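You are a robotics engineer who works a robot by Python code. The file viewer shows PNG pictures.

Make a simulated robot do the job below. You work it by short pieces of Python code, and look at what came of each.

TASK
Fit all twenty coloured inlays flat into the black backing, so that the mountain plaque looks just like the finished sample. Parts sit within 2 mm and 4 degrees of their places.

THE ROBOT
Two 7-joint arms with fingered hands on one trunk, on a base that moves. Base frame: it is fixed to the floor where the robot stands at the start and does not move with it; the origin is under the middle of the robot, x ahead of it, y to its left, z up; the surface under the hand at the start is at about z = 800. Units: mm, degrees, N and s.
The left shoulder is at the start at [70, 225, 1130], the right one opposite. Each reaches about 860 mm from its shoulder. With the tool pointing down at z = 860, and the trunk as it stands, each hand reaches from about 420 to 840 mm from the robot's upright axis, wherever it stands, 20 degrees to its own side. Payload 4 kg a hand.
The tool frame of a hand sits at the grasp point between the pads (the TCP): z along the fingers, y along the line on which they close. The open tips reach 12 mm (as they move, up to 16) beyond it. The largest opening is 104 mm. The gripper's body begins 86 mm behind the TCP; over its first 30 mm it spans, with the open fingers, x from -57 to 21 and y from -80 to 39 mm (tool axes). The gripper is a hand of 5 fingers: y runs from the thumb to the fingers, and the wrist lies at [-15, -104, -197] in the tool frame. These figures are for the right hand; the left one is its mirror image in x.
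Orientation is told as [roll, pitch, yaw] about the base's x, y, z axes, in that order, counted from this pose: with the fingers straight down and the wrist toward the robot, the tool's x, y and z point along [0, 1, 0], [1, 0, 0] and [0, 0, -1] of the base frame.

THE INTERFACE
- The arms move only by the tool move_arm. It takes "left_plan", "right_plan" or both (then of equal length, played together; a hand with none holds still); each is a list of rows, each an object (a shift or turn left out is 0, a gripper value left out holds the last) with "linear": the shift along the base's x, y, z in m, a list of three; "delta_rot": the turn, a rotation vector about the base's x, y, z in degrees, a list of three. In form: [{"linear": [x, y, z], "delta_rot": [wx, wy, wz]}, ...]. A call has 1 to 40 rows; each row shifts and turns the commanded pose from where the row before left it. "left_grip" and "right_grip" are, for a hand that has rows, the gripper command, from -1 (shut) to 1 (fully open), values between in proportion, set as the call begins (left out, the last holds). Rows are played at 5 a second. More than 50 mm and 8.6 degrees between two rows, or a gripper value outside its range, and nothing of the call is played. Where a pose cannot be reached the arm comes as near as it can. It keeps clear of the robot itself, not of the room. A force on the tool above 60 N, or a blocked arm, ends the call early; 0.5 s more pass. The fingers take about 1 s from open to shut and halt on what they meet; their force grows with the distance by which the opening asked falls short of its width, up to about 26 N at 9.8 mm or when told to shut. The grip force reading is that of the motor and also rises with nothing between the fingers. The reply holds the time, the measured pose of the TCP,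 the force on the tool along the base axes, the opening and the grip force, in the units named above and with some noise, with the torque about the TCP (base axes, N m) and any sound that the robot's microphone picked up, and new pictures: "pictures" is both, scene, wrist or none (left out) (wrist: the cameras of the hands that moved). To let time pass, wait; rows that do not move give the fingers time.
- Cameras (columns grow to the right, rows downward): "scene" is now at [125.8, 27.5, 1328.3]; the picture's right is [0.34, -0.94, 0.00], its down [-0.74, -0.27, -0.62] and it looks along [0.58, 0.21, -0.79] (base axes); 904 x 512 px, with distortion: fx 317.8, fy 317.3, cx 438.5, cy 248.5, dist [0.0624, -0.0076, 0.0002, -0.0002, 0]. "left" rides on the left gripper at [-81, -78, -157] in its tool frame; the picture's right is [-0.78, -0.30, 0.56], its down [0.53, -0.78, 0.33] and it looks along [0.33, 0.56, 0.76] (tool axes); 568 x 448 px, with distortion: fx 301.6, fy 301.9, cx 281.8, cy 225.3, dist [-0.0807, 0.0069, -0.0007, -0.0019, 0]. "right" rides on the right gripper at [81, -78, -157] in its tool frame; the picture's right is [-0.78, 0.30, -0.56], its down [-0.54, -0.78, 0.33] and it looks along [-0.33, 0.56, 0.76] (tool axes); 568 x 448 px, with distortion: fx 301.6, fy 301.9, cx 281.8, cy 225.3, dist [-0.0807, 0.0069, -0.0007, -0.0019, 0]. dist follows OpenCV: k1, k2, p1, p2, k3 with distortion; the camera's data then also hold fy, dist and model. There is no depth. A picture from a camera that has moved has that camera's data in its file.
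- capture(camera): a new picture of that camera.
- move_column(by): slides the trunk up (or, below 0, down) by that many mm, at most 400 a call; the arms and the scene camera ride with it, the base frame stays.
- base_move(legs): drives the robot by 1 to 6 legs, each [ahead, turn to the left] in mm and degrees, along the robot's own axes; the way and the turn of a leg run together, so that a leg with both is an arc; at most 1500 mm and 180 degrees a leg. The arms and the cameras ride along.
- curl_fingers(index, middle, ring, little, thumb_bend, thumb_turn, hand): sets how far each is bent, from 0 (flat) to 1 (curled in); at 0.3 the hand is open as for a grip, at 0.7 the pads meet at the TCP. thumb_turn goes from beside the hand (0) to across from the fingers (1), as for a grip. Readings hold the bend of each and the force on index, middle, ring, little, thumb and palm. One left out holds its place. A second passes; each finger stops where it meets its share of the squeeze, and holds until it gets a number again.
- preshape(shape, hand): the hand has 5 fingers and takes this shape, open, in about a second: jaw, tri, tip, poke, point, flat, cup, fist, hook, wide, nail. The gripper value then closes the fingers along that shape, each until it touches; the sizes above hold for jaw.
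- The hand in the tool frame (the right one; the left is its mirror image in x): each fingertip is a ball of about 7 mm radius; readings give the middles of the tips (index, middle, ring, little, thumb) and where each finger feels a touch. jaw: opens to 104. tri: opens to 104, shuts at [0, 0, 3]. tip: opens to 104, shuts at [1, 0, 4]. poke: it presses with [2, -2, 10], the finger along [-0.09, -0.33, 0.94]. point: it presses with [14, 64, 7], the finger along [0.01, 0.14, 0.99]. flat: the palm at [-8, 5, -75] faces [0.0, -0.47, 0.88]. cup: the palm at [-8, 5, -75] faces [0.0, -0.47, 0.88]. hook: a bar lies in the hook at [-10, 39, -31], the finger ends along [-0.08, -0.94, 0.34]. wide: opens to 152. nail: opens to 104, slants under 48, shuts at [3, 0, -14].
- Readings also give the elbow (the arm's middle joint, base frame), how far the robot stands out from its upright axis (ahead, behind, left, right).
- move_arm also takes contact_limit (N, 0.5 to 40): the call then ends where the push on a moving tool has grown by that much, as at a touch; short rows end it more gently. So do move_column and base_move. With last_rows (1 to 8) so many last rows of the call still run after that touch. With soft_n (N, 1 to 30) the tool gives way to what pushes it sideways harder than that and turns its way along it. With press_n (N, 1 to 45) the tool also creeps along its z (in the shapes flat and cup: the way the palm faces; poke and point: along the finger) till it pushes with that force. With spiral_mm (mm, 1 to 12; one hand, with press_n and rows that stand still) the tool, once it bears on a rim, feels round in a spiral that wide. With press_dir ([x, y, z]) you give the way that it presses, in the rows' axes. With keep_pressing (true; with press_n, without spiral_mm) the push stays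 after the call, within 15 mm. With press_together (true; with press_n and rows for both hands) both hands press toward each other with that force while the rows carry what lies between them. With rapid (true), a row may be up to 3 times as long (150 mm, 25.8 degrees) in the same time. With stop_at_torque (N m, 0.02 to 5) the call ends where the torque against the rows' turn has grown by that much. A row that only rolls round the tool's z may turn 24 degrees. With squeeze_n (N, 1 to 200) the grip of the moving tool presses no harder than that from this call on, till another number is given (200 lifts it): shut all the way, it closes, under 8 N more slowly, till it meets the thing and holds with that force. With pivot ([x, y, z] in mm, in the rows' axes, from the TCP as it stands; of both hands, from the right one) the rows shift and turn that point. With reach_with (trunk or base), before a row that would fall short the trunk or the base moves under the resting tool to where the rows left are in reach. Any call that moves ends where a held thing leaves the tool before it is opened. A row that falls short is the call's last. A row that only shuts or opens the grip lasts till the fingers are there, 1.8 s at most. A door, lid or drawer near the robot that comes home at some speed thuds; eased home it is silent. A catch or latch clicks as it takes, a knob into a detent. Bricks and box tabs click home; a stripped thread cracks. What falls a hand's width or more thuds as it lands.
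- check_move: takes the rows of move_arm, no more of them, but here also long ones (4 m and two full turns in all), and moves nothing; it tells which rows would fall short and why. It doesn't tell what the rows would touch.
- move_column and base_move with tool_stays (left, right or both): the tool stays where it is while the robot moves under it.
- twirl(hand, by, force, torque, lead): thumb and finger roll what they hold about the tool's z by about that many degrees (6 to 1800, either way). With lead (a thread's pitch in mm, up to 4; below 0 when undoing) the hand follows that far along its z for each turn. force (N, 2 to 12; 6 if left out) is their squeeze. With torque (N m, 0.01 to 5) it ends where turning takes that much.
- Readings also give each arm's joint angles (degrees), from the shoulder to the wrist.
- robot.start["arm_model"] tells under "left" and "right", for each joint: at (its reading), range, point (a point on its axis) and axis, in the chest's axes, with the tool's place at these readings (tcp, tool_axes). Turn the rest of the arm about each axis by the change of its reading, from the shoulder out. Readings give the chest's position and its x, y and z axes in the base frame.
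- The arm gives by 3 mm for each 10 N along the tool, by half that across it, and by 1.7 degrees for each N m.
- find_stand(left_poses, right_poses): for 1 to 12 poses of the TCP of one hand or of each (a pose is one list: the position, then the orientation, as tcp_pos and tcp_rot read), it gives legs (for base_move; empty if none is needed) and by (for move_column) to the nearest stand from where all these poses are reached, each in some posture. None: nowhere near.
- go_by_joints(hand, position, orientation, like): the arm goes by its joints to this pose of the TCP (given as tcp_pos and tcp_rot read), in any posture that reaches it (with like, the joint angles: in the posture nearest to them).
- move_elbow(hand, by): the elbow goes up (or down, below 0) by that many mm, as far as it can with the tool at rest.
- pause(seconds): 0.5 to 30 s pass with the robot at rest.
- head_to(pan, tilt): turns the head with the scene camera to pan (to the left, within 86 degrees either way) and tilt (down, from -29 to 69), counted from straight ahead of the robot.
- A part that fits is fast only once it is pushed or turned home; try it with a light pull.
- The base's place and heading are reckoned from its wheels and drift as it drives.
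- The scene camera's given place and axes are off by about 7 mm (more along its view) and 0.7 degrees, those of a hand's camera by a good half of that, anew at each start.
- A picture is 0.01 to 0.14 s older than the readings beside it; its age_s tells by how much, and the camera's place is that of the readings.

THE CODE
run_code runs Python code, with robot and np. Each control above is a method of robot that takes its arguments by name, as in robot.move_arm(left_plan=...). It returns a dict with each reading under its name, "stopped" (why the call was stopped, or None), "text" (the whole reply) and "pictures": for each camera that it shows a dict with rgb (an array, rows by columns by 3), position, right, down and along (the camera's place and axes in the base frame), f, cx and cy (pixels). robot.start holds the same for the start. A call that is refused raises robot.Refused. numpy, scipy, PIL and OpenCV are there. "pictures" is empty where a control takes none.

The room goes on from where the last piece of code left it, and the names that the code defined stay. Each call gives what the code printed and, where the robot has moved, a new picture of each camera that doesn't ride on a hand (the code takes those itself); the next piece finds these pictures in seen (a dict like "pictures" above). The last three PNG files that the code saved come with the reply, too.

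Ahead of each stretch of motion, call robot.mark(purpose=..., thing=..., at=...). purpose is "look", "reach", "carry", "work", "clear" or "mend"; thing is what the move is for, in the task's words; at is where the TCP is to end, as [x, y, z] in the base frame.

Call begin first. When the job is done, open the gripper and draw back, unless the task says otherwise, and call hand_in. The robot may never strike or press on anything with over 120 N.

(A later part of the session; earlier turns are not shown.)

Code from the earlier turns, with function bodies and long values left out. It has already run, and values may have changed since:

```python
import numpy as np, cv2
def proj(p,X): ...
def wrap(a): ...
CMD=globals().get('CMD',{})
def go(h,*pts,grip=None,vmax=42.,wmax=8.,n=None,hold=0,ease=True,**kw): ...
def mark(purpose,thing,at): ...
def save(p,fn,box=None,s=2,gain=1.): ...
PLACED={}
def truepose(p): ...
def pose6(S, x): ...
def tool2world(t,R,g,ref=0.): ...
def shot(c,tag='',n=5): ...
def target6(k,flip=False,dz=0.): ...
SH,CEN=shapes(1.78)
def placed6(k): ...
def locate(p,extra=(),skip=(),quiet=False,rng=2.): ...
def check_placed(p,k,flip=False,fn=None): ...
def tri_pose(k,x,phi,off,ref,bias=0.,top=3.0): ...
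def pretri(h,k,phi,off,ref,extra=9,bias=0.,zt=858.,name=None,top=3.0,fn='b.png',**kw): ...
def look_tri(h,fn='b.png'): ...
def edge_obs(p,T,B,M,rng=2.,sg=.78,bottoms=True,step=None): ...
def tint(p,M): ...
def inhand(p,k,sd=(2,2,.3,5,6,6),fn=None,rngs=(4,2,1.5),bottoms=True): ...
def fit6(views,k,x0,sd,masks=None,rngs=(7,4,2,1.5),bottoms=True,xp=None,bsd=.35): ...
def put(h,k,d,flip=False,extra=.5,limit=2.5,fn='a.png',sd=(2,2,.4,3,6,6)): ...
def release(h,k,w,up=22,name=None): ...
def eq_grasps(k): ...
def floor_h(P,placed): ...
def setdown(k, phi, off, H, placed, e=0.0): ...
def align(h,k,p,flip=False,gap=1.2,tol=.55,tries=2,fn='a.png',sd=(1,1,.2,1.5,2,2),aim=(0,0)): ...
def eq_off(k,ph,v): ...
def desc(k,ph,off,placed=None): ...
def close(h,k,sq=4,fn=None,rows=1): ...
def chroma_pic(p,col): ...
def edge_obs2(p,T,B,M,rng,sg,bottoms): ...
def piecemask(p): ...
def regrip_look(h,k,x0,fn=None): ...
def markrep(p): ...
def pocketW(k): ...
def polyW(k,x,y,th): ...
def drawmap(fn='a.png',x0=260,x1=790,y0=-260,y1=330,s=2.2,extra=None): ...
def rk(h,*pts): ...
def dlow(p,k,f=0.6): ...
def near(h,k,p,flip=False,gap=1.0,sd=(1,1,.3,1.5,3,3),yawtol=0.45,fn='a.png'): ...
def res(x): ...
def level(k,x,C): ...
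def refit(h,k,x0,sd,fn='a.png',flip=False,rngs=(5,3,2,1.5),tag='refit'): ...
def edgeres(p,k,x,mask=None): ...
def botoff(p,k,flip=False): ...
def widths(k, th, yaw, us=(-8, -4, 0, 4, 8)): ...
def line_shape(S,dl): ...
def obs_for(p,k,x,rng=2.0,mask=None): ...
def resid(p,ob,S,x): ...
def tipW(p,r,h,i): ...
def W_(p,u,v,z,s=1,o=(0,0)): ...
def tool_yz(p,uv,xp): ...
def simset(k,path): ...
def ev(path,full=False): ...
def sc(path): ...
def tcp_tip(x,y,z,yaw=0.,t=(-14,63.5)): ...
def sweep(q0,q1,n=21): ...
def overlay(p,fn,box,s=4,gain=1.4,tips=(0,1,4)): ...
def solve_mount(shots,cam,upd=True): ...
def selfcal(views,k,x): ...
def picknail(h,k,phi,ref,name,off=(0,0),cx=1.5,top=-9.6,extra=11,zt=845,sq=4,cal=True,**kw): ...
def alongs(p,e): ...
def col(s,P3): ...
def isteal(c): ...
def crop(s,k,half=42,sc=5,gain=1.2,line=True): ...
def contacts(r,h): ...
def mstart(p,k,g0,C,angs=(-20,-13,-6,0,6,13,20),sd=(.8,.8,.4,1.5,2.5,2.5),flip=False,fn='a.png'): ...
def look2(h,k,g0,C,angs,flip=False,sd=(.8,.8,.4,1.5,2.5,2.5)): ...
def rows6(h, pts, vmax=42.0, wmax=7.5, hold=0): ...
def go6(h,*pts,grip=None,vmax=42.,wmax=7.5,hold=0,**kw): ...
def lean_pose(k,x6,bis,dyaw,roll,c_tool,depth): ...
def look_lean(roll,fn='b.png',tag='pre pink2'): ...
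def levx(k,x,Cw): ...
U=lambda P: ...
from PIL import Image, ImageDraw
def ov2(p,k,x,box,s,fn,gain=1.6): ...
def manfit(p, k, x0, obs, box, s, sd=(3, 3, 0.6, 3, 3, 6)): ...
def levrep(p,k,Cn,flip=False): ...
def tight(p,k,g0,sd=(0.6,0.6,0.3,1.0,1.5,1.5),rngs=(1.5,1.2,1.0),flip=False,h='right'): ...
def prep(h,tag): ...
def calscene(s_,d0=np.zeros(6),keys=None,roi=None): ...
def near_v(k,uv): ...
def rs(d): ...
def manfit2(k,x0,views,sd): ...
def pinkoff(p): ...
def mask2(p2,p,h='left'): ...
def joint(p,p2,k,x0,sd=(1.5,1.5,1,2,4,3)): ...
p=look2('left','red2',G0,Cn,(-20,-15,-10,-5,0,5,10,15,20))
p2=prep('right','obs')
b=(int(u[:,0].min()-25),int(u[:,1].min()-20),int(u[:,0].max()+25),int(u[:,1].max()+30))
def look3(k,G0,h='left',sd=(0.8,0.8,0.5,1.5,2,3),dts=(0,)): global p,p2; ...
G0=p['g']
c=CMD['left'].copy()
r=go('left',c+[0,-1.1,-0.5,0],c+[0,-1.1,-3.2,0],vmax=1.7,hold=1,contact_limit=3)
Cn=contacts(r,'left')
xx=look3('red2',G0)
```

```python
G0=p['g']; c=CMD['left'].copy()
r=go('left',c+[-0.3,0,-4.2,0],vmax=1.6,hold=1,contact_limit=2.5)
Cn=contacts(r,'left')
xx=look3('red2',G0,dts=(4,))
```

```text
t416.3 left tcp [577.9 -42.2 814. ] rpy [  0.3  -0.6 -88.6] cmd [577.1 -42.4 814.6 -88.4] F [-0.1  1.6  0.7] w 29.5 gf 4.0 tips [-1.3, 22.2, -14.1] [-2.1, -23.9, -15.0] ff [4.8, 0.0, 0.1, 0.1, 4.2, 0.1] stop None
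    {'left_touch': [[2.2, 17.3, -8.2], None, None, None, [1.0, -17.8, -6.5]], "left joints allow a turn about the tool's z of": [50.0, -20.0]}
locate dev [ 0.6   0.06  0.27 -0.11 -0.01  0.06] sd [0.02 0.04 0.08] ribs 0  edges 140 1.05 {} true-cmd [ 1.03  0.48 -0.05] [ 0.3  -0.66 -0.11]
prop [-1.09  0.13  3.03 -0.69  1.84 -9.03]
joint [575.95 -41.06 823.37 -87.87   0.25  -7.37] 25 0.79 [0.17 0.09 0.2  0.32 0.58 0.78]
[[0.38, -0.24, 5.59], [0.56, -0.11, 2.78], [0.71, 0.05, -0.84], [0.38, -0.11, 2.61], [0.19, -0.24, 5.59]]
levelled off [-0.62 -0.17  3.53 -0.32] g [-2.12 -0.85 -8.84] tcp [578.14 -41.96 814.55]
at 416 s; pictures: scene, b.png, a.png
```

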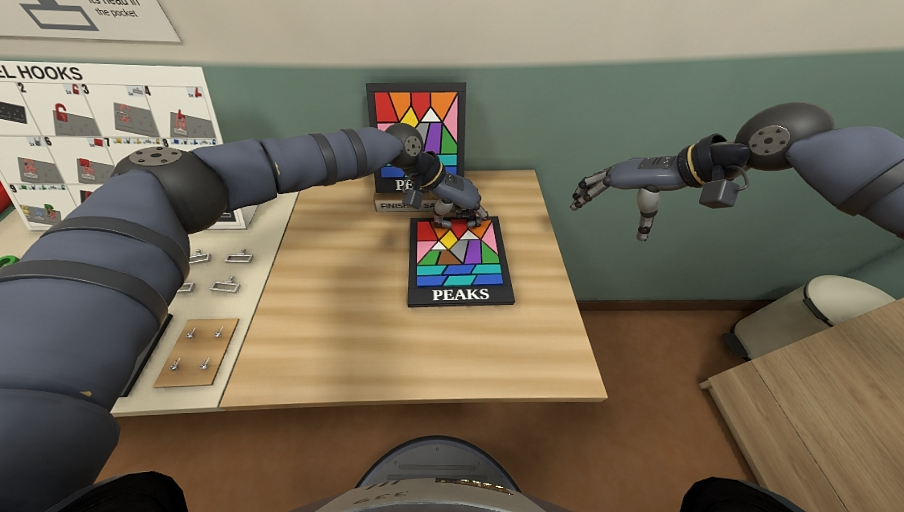

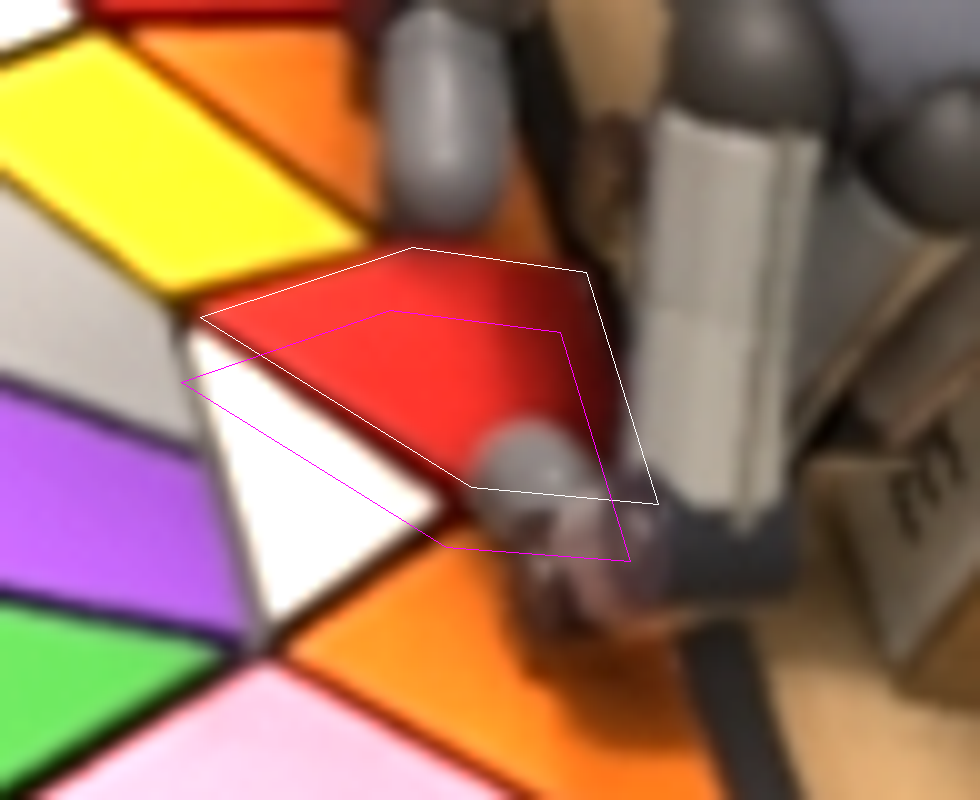

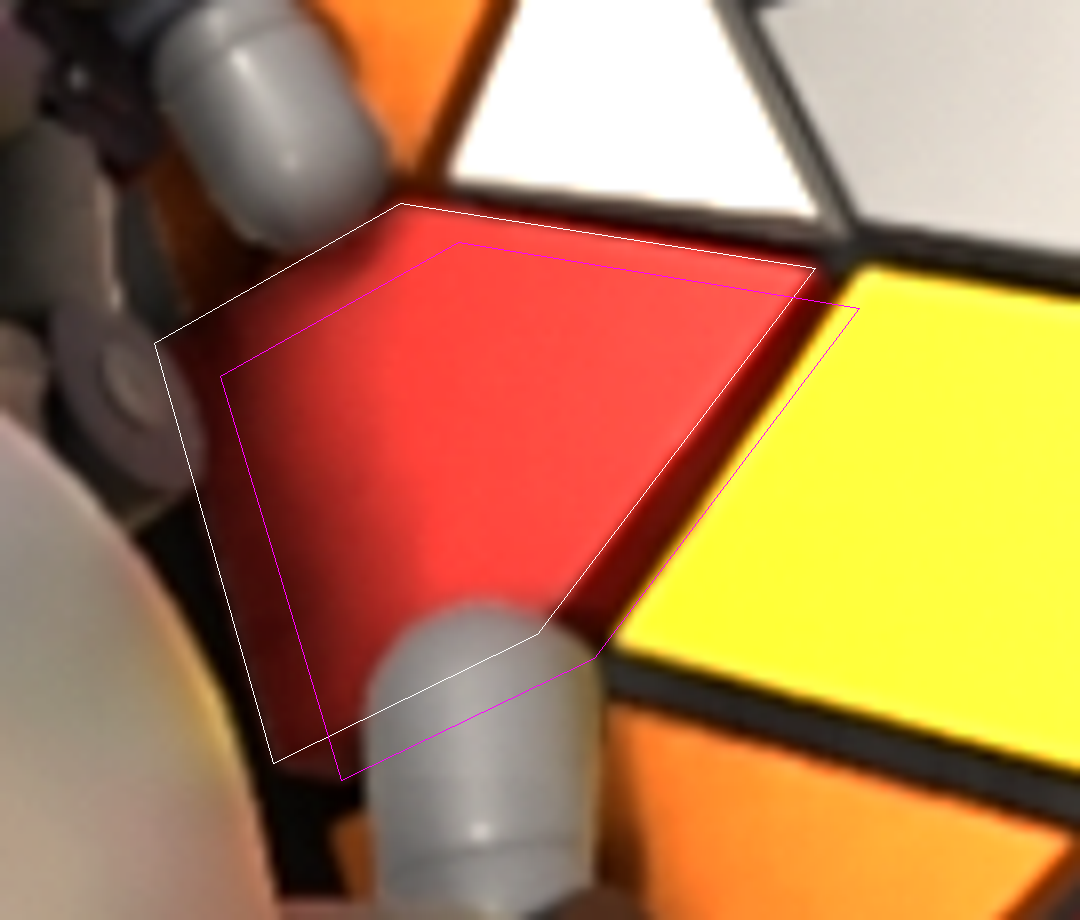

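```python
G0=p['g']; c=CMD['left'].copy()
r=go('left',c+[-0.7,0,-0.5,0],vmax=1.6,hold=1,contact_limit=2.5)
Cn=contacts(r,'left')
xx=look3('red2',G0,dts=(1,))
e=np.array(pose6(SH['red2'],p['x'])[1])-np.array(pose6(SH['red2'],target6('red2'))[1])
ok=np.abs(e[:,1]).max()<0.65 and -0.9<e[2,0]<0.5; print(ok)
if ok:
    release('left','red2',44,up=30,name='red')
    p=prep('left','placed'); check_placed(p,'red2',fn='c.png')
```

```text
t416.9 left tcp [575.6 -42.4 814.5] rpy [  0.3  -0.6 -88.6] cmd [576.4 -42.4 814.1 -88.4] F [ 0.2 -0.   0.4] w 29.8 gf 4.0 tips [-2.2, 21.3, -13.9] [-2.1, -23.9, -15.0] ff [4.1, 0.0, 0.0, 0.0, 4.0, 0.1] stop None
    {'left_touch': [[1.8, 17.9, -7.1], None, None, None, [1.2, -17.9, -6.7]], "left joints allow a turn about the tool's z of": [50.0, -20.0]}
locate dev [ 1.17  0.19 -0.06 -0.1  -0.03  0.05] sd [0.02 0.04 0.08] ribs 0  edges 143 1.07 {} true-cmd [0.67 0.31 0.21] [ 0.3  -0.69 -0.13]
prop [-1.9  -0.34  2.81 -0.33  0.21 -7.37]
joint [574.93 -41.44 823.13 -88.46  -0.48  -6.83] 22 1.01 [0.18 0.1  0.21 0.38 0.7  0.99]
[[-0.51, -0.91, 4.97], [-0.36, -0.58, 2.36], [-0.41, -0.15, -0.82], [-0.93, -0.57, 2.59], [-1.09, -0.93, 5.35]]
levelled off [-1.6  -0.56  3.24 -0.91] g [-2.08 -0.64 -8.84] tcp [577.08 -42.13 814.31]
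False
at 417 s; pictures: scene, b.png, a.png
```

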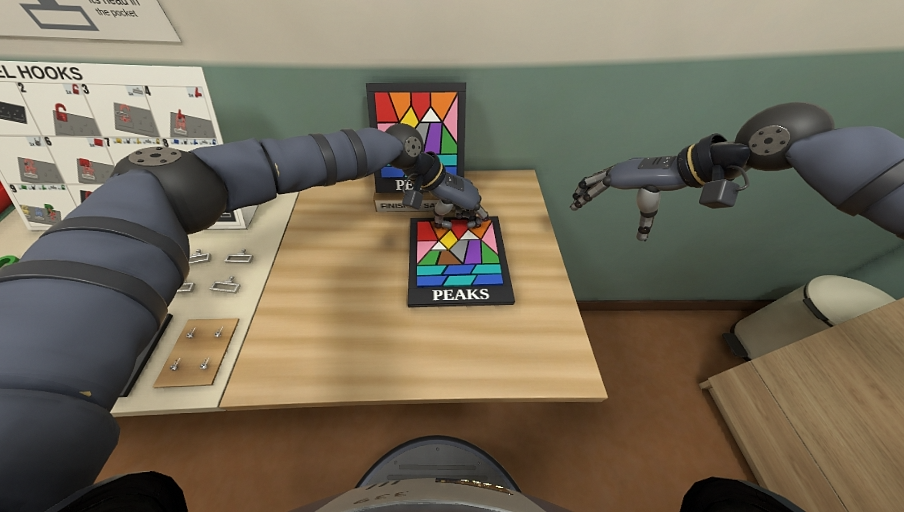

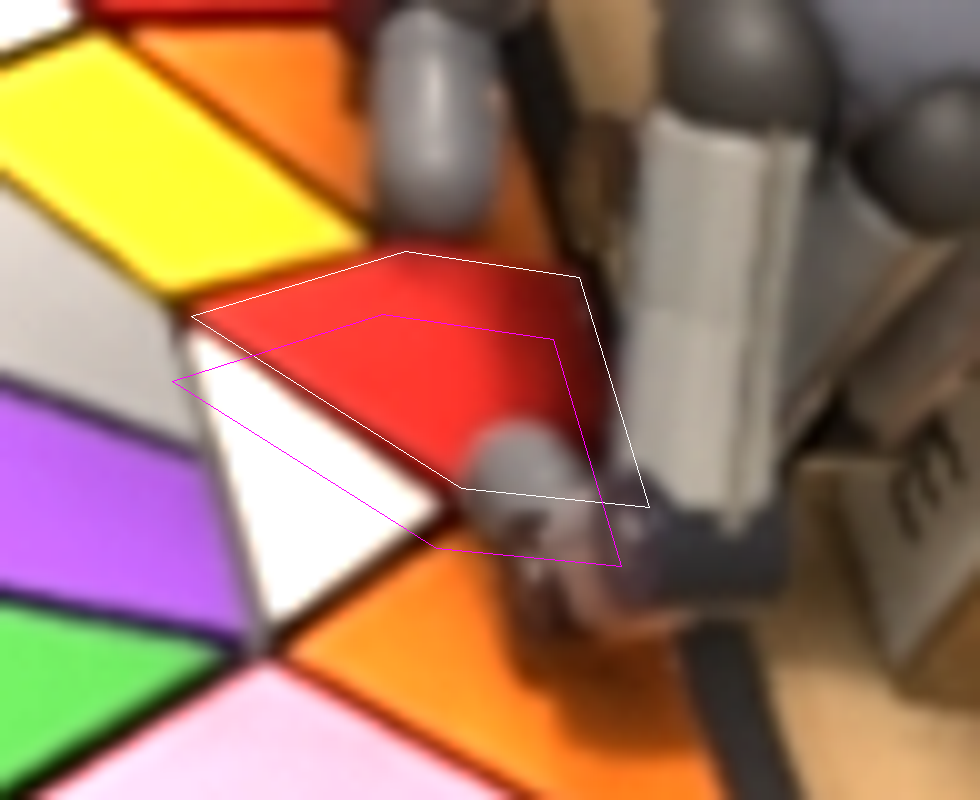

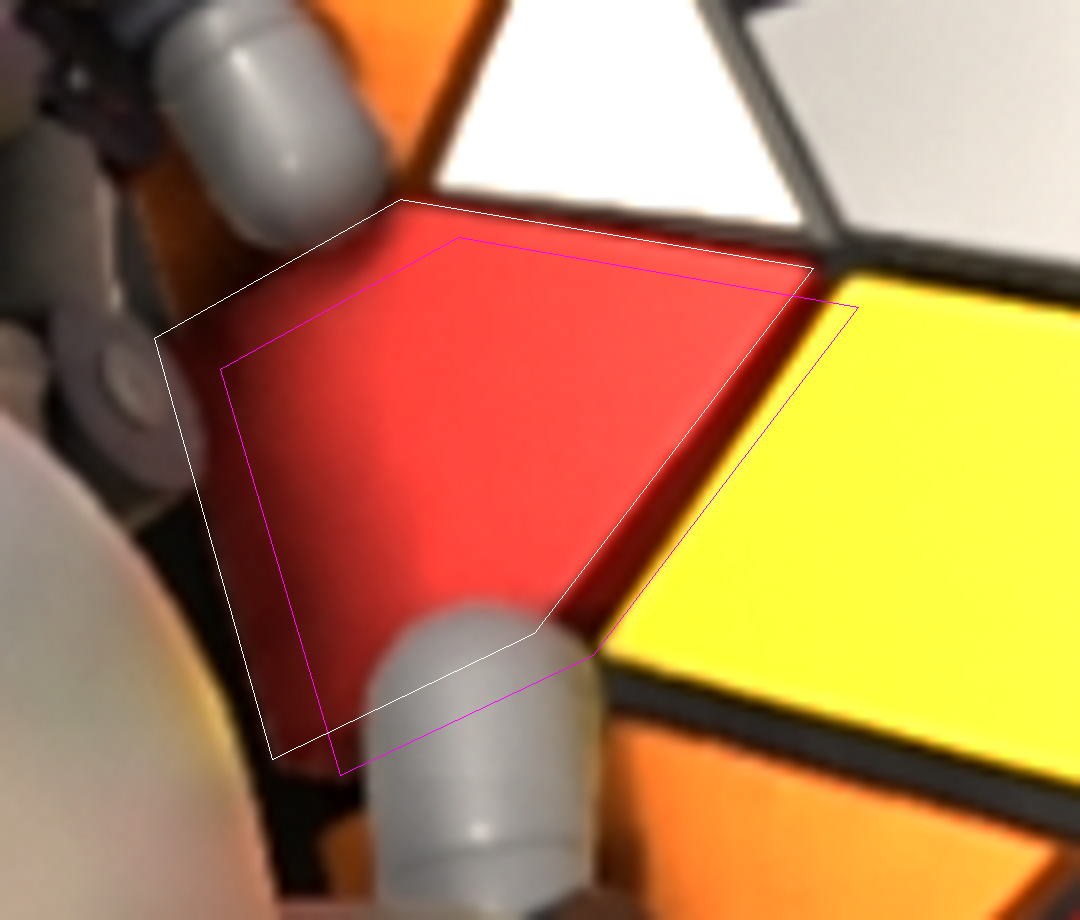

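```python
release('left','red2',44,up=30,name='red')
p=prep('left','placed'); check_placed(p,'red2',fn='c.png')
p2=prep('right','obs'); save(p2,'b.png',(60,0,290,160),5,1.5)
```

```text
locate dev [ 0.71 -0.57 -0.77 -0.11  0.02  0.02] sd [0.04 0.04 0.08] ribs 0  edges 151 1.0 {} true-cmd [ 0.54 -0.   -0.4 ] [ 0.38 -0.7  -0.13]
placed red2 flat fit [-0.85 -0.02 -0.67] 15 0.59 [0, 1, 2, 3, 4] free [-0.92 -0.01  0.05 -0.55  0.35 -0.55] 0.51 [0.41 0.35 0.91 0.3  0.72 0.75]
at 419 s; pictures: scene, c.png, b.png
```

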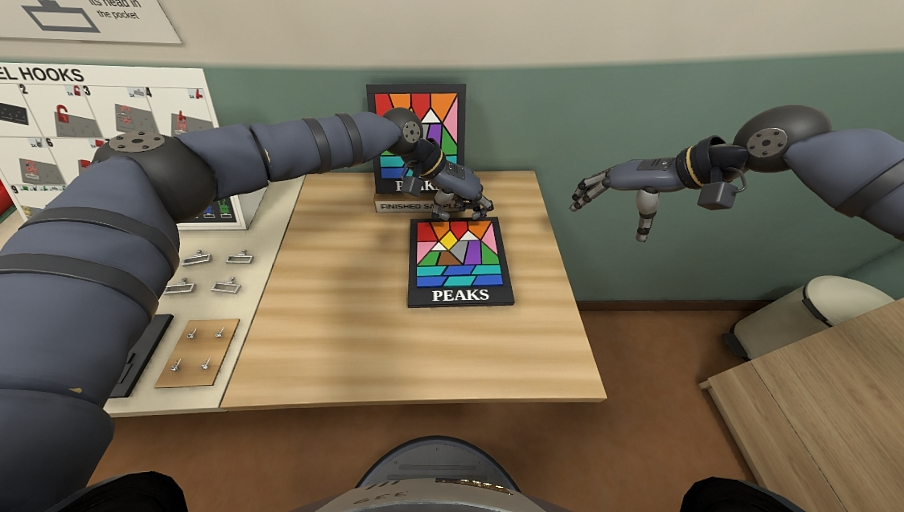

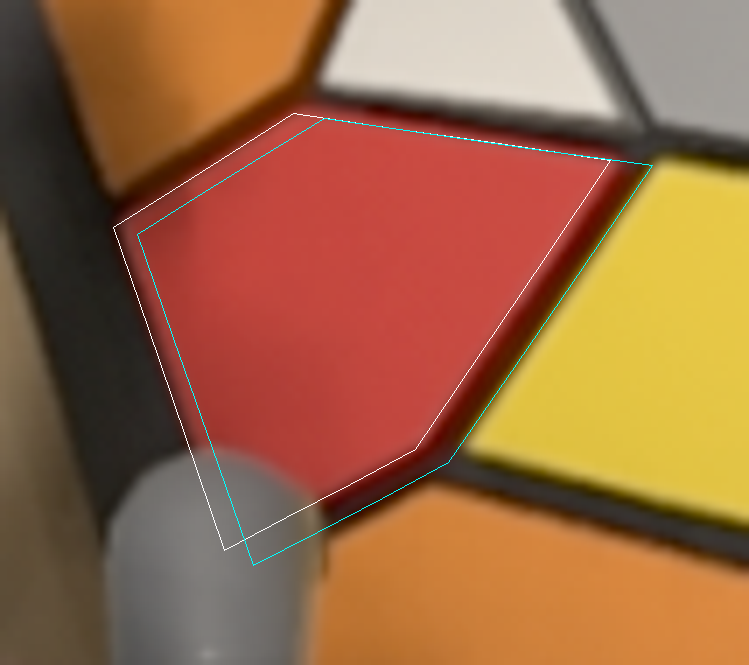

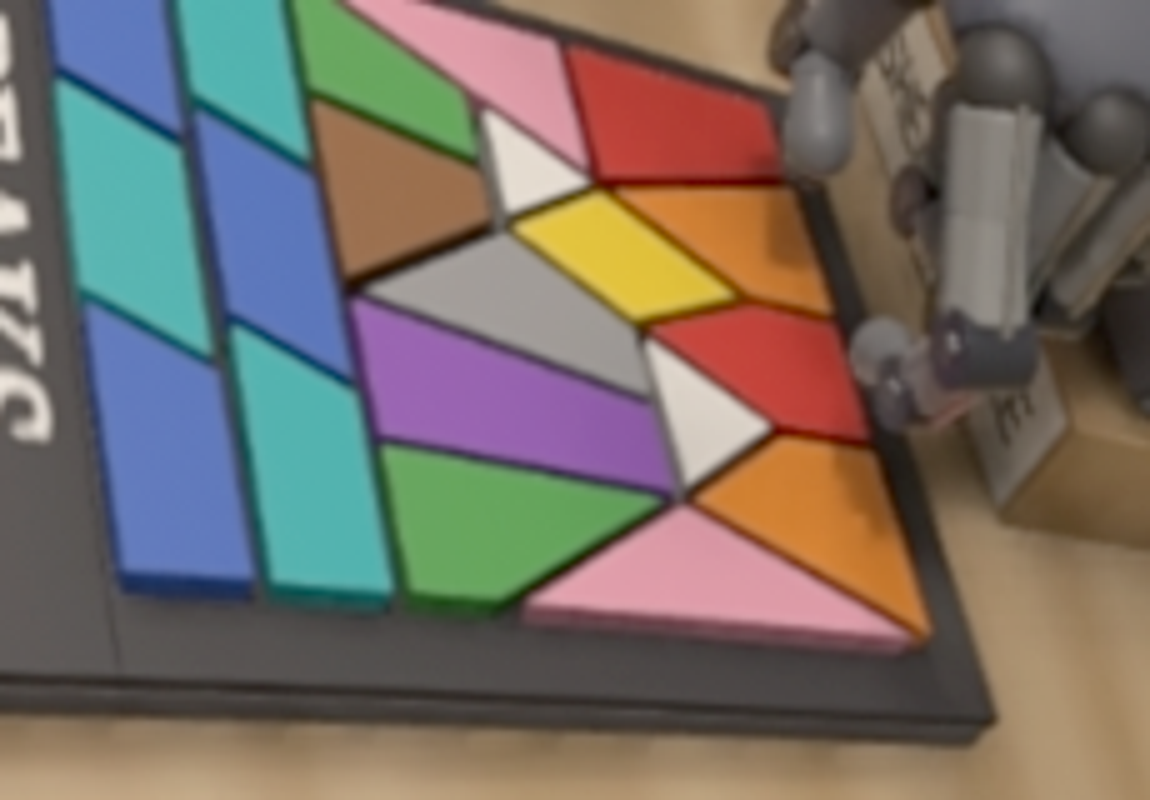

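```python
VA=p; locate(p2); VB=p2
print(rk('left',[560,20,885,-80],[540,110,905,-72],[500,280,920,-45]))
mark('clear','red inlay',[500,280,920])
r=go('left',[570,-10,875,-85],[545,90,900,-75],grip=1.0,hold=1)
VC=prep('left','final'); locate(VC); save(VC,'a.png',None,2,1.3)
```

```text
locate dev [-0.61  0.53  0.14 -0.02 -0.01  0.04] sd [0.26 0.22 0.3 ] ribs 0  edges 40 0.45 {} true-cmd [-1.21  1.02 -0.01] [-0.39 -0.34  0.16]
every row is in reach
left fingertips at the last pose, as now bent (base frame): [[763.0, 363.0, 934.0], [759.0, 398.0, 966.0], [773.0, 407.0, 974.0], [784.0, 413.0, 981.0], [741.0, 419.0, 934.0]]
t420.9 left tcp [544.9  90.4 900. ] rpy [  0.2  -0.9 -74.7] cmd [545.  90. 900. -75.] F [-0.1  0.1  0.5] w 95.8 gf 0.0 tips [-1.1, 57.1, 3.3] [0.0, -59.4, 1.1] ff [0.0, 0.1, 0.0, 0.0, 0.1, 0.0] stop None
    {"left joints allow a turn about the tool's z of": [140.0, -190.0]}
locate dev [ 0.78 -0.84 -0.97 -0.03  0.01 -0.12] sd [0.11 0.1  0.15] ribs 0  edges 99 0.92 {} true-cmd [ 1.31 -0.38 -1.14] [ 0.14 -0.86  0.15]
at 421 s; pictures: scene, a.png
```

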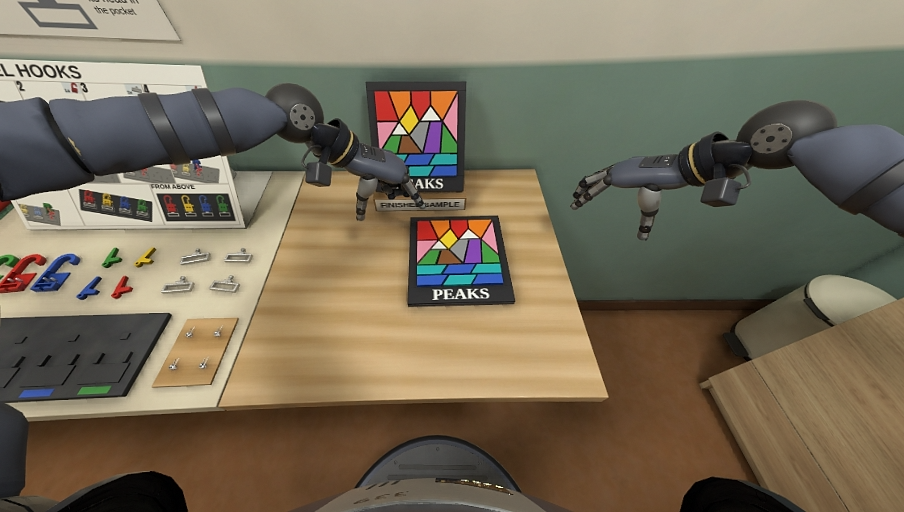

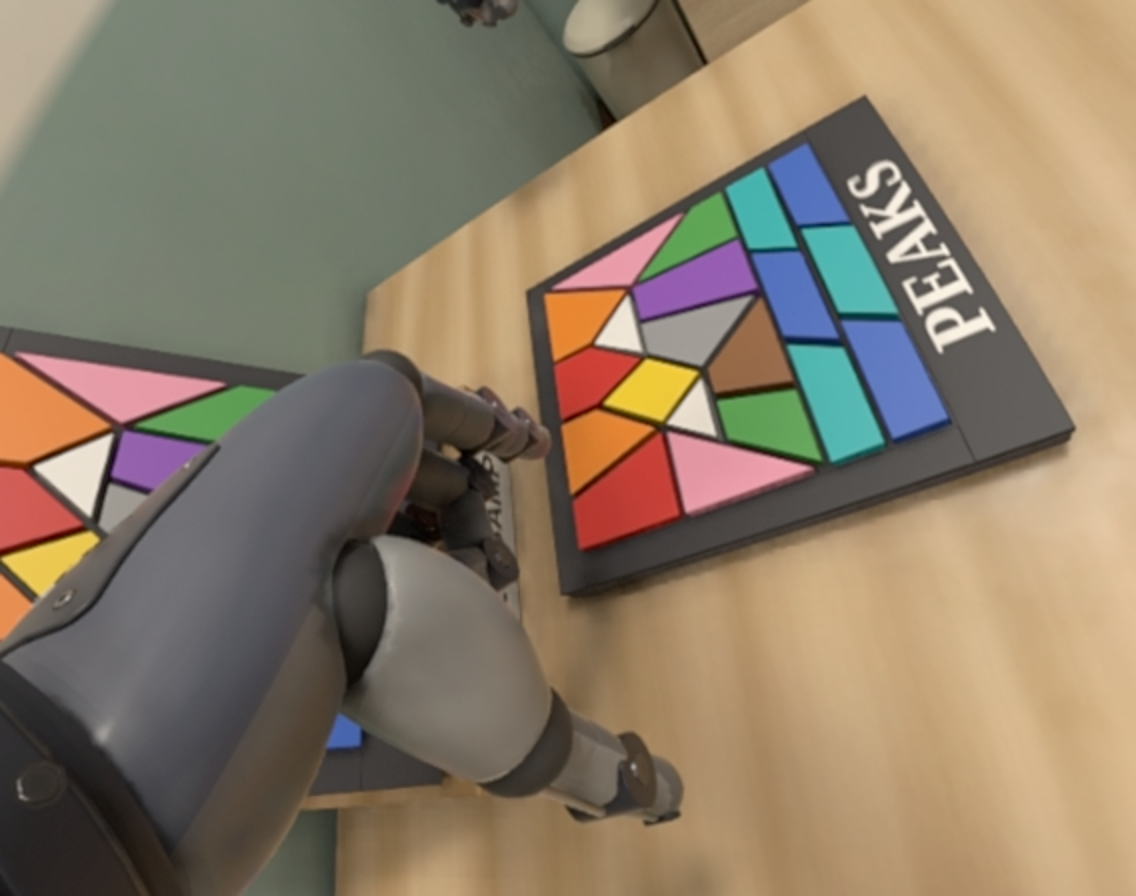

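```python
VB=prep('right','final'); locate(VB)
for k in PLACED:
    T=target6(k); x0=placed6(k).copy()
    try:
        xx,info=fit6([VA,VB,VC],k,x0,(2,2,3,3,5,5),masks=[VA['mask'],VB['mask'],VC['mask']],rngs=(2.5,2,1.5),bottoms=False)
        top=pose6(SH[k],xx)[0]; d=xx-T; d[3]=wrap(d[3]); 
        if abs(d[3])>90: d[3]=wrap(d[3]+180)
        print(f"{k:8s} d {np.round(d,2)} |xy| {np.hypot(d[0],d[1]):.2f} topz {np.round(top[:,2]-T[2],1)} n {info['n']} rms {info['rms']:.2f} sd {np.round(info['sd'][[2,4,5]],1)}")
    except Exception as e: print(k,'ERR',e)
im=Image.fromarray(np.clip(VC['rgb']*1.3,0,255).astype(np.uint8)).crop((255,50,495,295)).resize((1200,1225),Image.BICUBIC); im.save('b.png'); d_=ImageDraw.Draw(im)
for k in PLACED:
    u=(np.array(proj(VC,pose6(SH[k],target6(k))[0]))-[255,50]+0.5)*5
    d_.line([tuple(v) for v in list(u)+[u[0]]],fill='white')
im.save('a.png')
```

```text
locate dev [-0.57  0.46  0.18 -0.01 -0.02  0.03] sd [0.25 0.21 0.3 ] ribs 0  edges 45 0.55 {} true-cmd [-1.18  1.15  0.38] [-0.39 -0.31  0.15]
tealM    d [-0.43 -0.19 -0.07 -0.15  0.04 -1.82] |xy| 0.47 topz [ 0.2 -0.4 -0.4  0.3] n 47 rms 0.54 sd [0.1 0.2 0.4]
blue3    d [ 0.19  0.25 -0.24  0.24 -0.18 -1.1 ] |xy| 0.32 topz [-0.1 -0.6 -0.3  0.1] n 49 rms 0.75 sd [0.1 0.2 0.5]
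white1   d [ 0.14  0.16 -0.3  -0.88 -0.96 -0.35] |xy| 0.21 topz [-0.2 -0.6 -0.1] n 26 rms 0.51 sd [0.2 1.1 1.4]
grey     d [ 0.16 -0.39  0.25 -0.08 -0.35 -0.02] |xy| 0.42 topz [0.2 0.1 0.3 0.4] n 38 rms 0.38 sd [0.1 0.4 0.4]
white2   d [-0.47  0.33  0.01  0.71  0.11  0.19] |xy| 0.58 topz [-0.   0.1 -0. ] n 33 rms 0.53 sd [0.1 0.6 0.8]
pink1    d [-0.32  0.37 -0.3   0.09 -0.16  0.81] |xy| 0.49 topz [-0.6  0.2 -0.5] n 51 rms 0.68 sd [0.1 0.4 0.4]
brown    d [-0.68 -0.28  0.15  0.13  0.05  0.08] |xy| 0.74 topz [0.1 0.2 0.1 0.1] n 46 rms 0.94 sd [0.1 0.4 0.6]
red1     d [-0.78  0.29 -0.22  0.09  1.08  0.12] |xy| 0.83 topz [ 0.1  0.1 -0.7 -0.4] n 52 rms 0.71 sd [0.1 0.3 0.2]
green1   d [-0.75  0.59 -0.19  0.17  0.26 -3.27] |xy| 0.95 topz [ 0.9 -1.  -1.1  0.8] n 39 rms 0.99 sd [0.2 0.7 0.8]
orange1  d [-0.4   0.3   0.35 -0.07 -0.58 -0.35] |xy| 0.50 topz [0.2 0.1 0.5 0.7] n 42 rms 0.61 sd [0.2 0.4 0.5]
blue1    d [ 0.4  -0.01 -0.13 -0.01 -0.61 -0.68] |xy| 0.40 topz [-0.3 -0.5 -0.   0.3] n 27 rms 0.41 sd [0.2 0.4 1.1]
green2   d [0.01 1.44 0.25 0.03 0.98 0.11] |xy| 1.44 topz [ 0.4  0.5 -0.  -0.1] n 51 rms 0.58 sd [0.1 0.4 0.3]
orange2  d [-1.04  0.13  0.08  0.28  0.17 -0.29] |xy| 1.05 topz [ 0.2  0.1 -0.1  0.1] n 49 rms 0.52 sd [0.1 0.3 0.3]
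yellow   d [-0.76 -0.19 -0.03 -0.   -0.76  0.97] |xy| 0.79 topz [-0.4 -0.2  0.4  0.2] n 41 rms 0.64 sd [0.1 0.5 0.4]
teal3    d [-0.07 -0.08 -0.13 -0.73 -0.14 -0.61] |xy| 0.11 topz [-0.1 -0.3 -0.2  0.1] n 48 rms 0.67 sd [0.1 0.2 0.6]
teal1    d [-0.07  0.54  0.23  0.01 -0.07 -0.19] |xy| 0.54 topz [0.2 0.2 0.2 0.3] n 37 rms 0.58 sd [0.1 0.3 0.8]
pink2    d [-1.13  0.04  0.03 -0.03  0.01  0.08] |xy| 1.13 topz [-0.   0.   0.1] n 64 rms 0.52 sd [0.1 0.3 0.1]
purple   d [-0.29 -0.25  0.08  0.02  0.09  0.11] |xy| 0.38 topz [ 0.   0.2  0.1 -0. ] n 60 rms 0.81 sd [0.1 0.3 0.2]
blueM    d [ 0.08 -0.62 -0.24  0.12  0.25 -0.79] |xy| 0.62 topz [-0.  -0.3 -0.5 -0.2] n 48 rms 0.83 sd [0.2 0.3 0.8]
red2     d [-0.74 -0.35 -0.79  0.26  1.29 -1.81] |xy| 0.82 topz [ 0.2 -0.5 -1.7 -1.3 -0.5] n 41 rms 1.07 sd [0.1 0.4 0.4]
at 423 s; pictures: b.png, a.png
```

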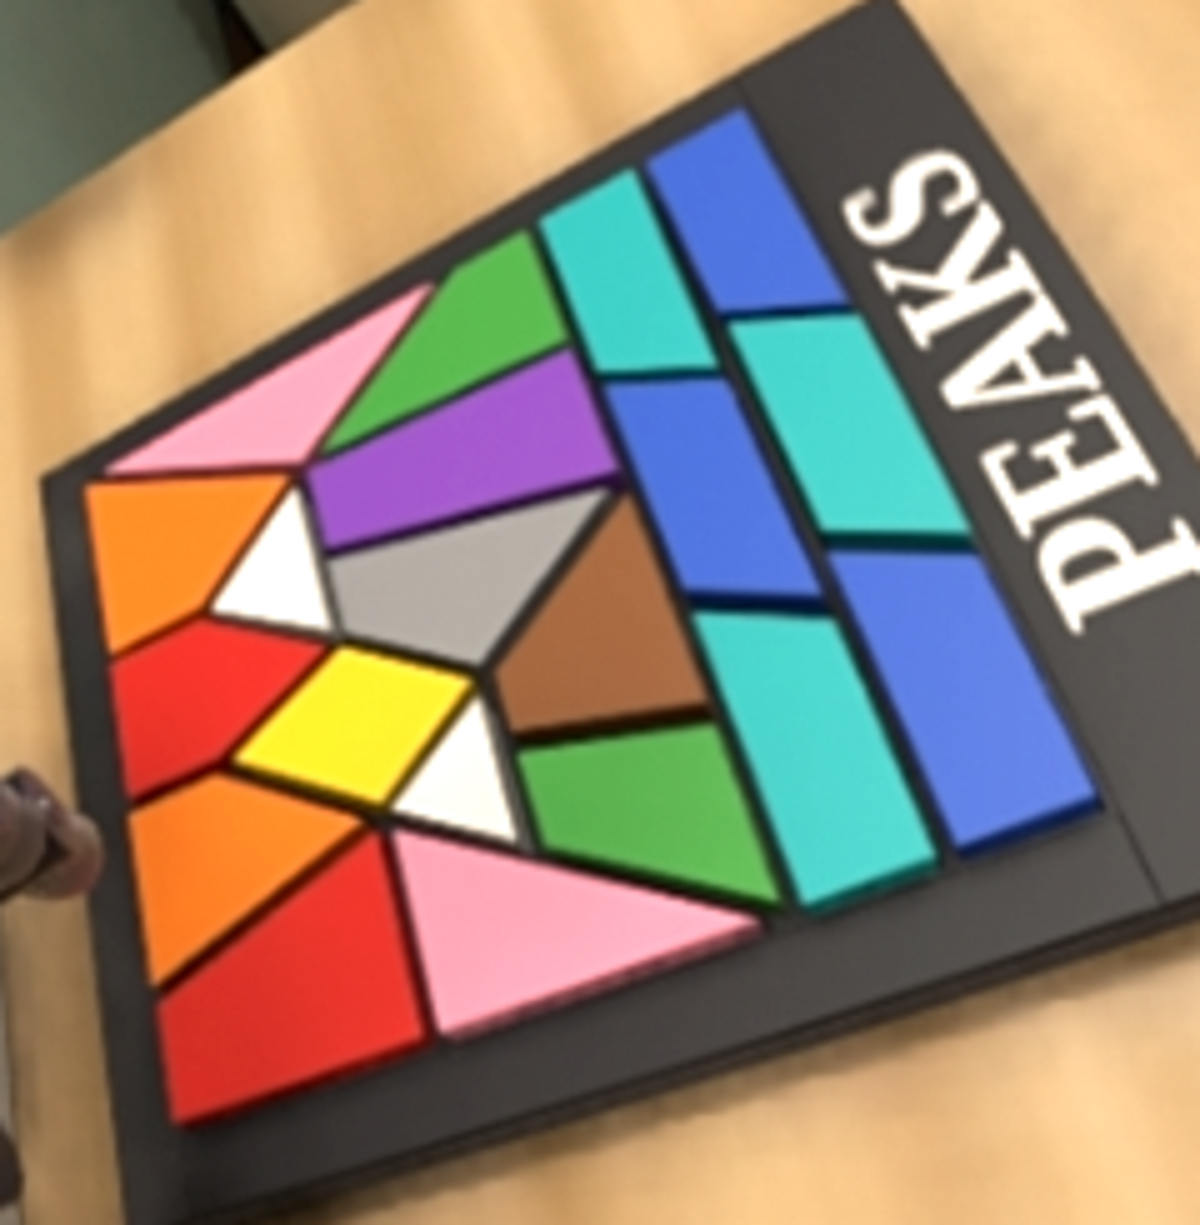

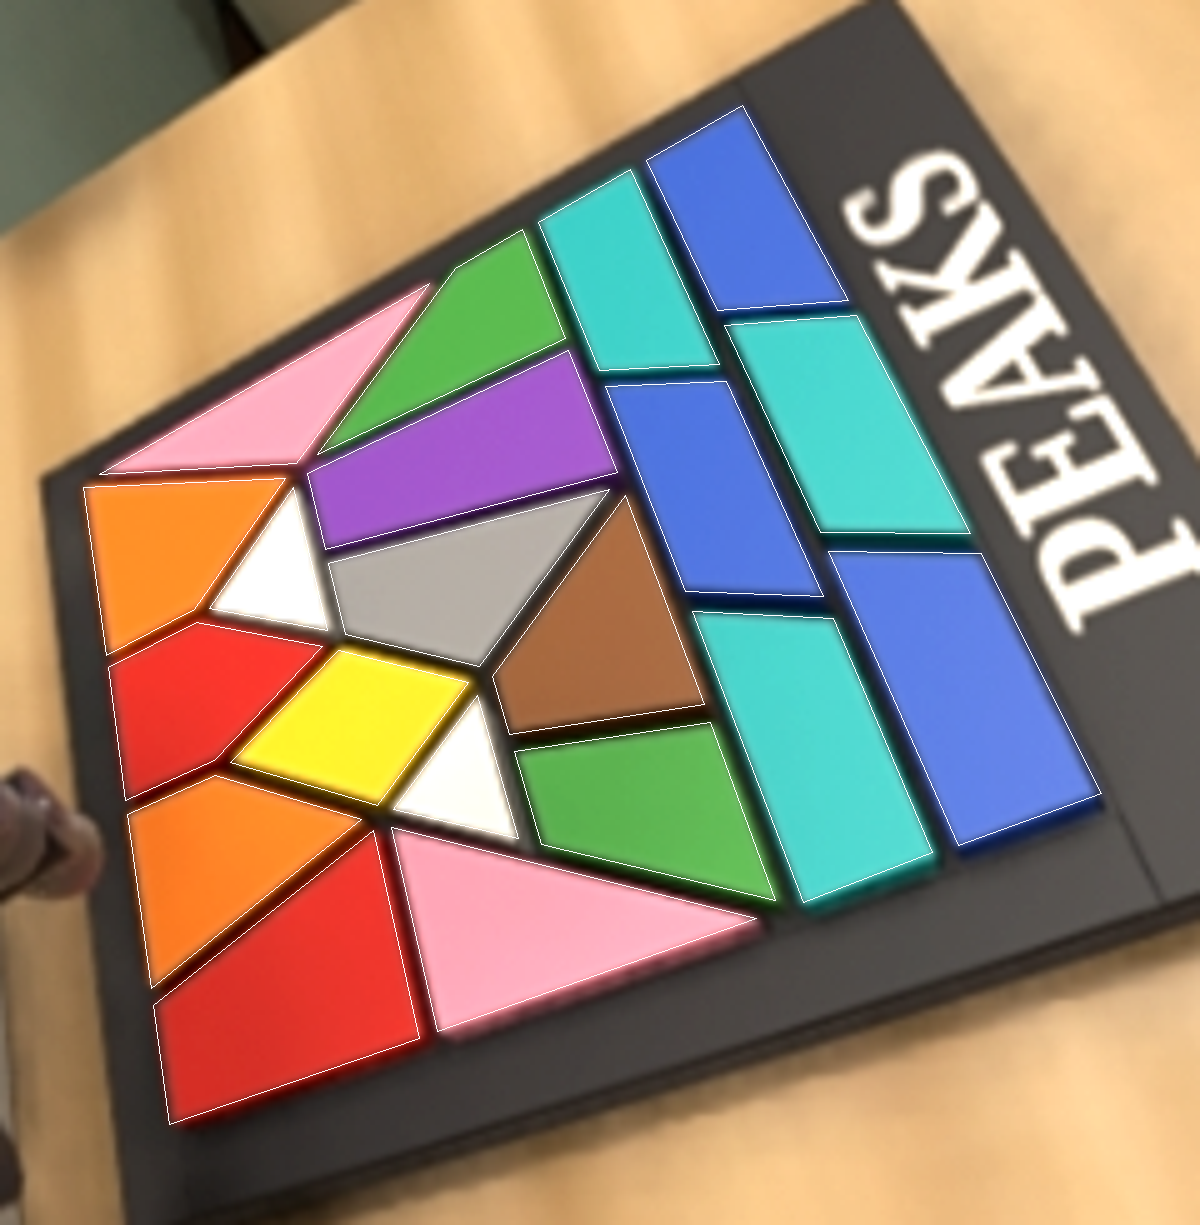

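```python
mark('clear','red inlay',[500,270,925])
r=go('left',[520,190,918,-62],[500,270,925,-50],hold=1)
print(r['left_gripper_width'],r['right_gripper_width'])
s_=shot('scene','final'); save(s_,'a.png',(350,70,540,320),5,1.15)
```

```text
t424.8 left tcp [502.3 272.5 924.9] rpy [ -0.1  -0.7 -50.1] cmd [500. 270. 925. -50.] F [ 0.2 -0.5  0.1] w 95.8 gf 0.0 tips [-1.1, 57.1, 3.3] [0.0, -59.4, 1.1] ff [0.0, 0.1, 0.1, 0.0, 0.1, 0.1] stop None
    {"left joints allow a turn about the tool's z of": [170.0, -170.0]}
95.8 98.4
at 425 s; pictures: scene, a.png
```

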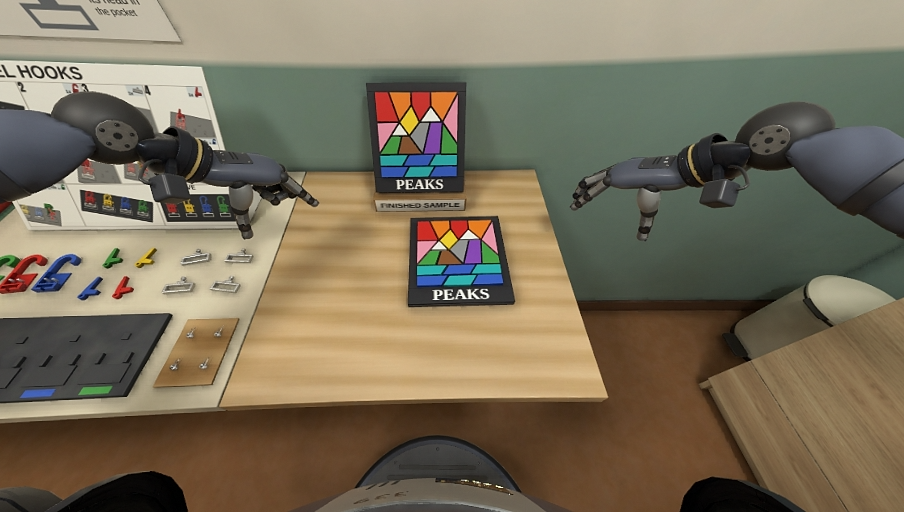

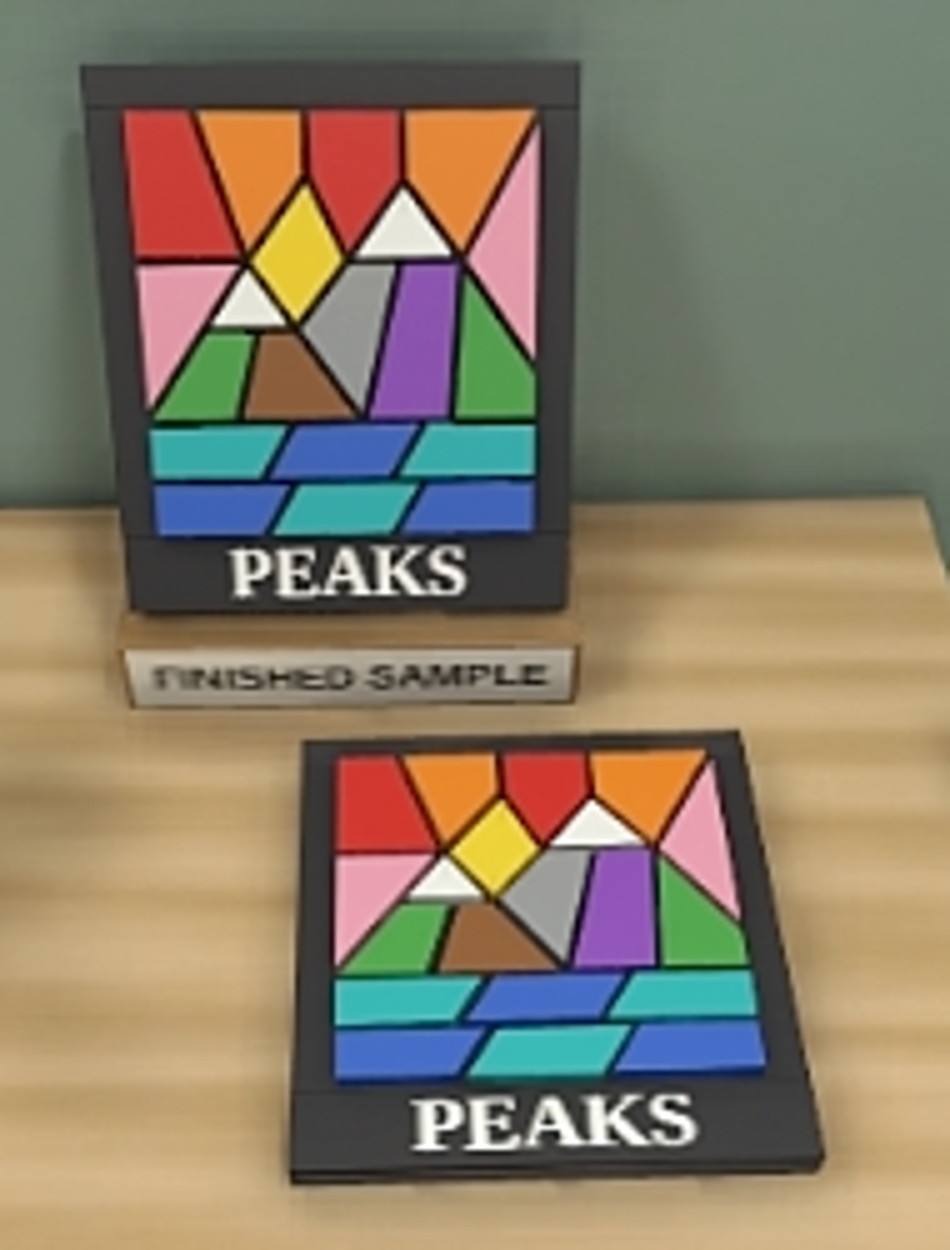

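Request:
hand_in()

```text
Handed in.
```

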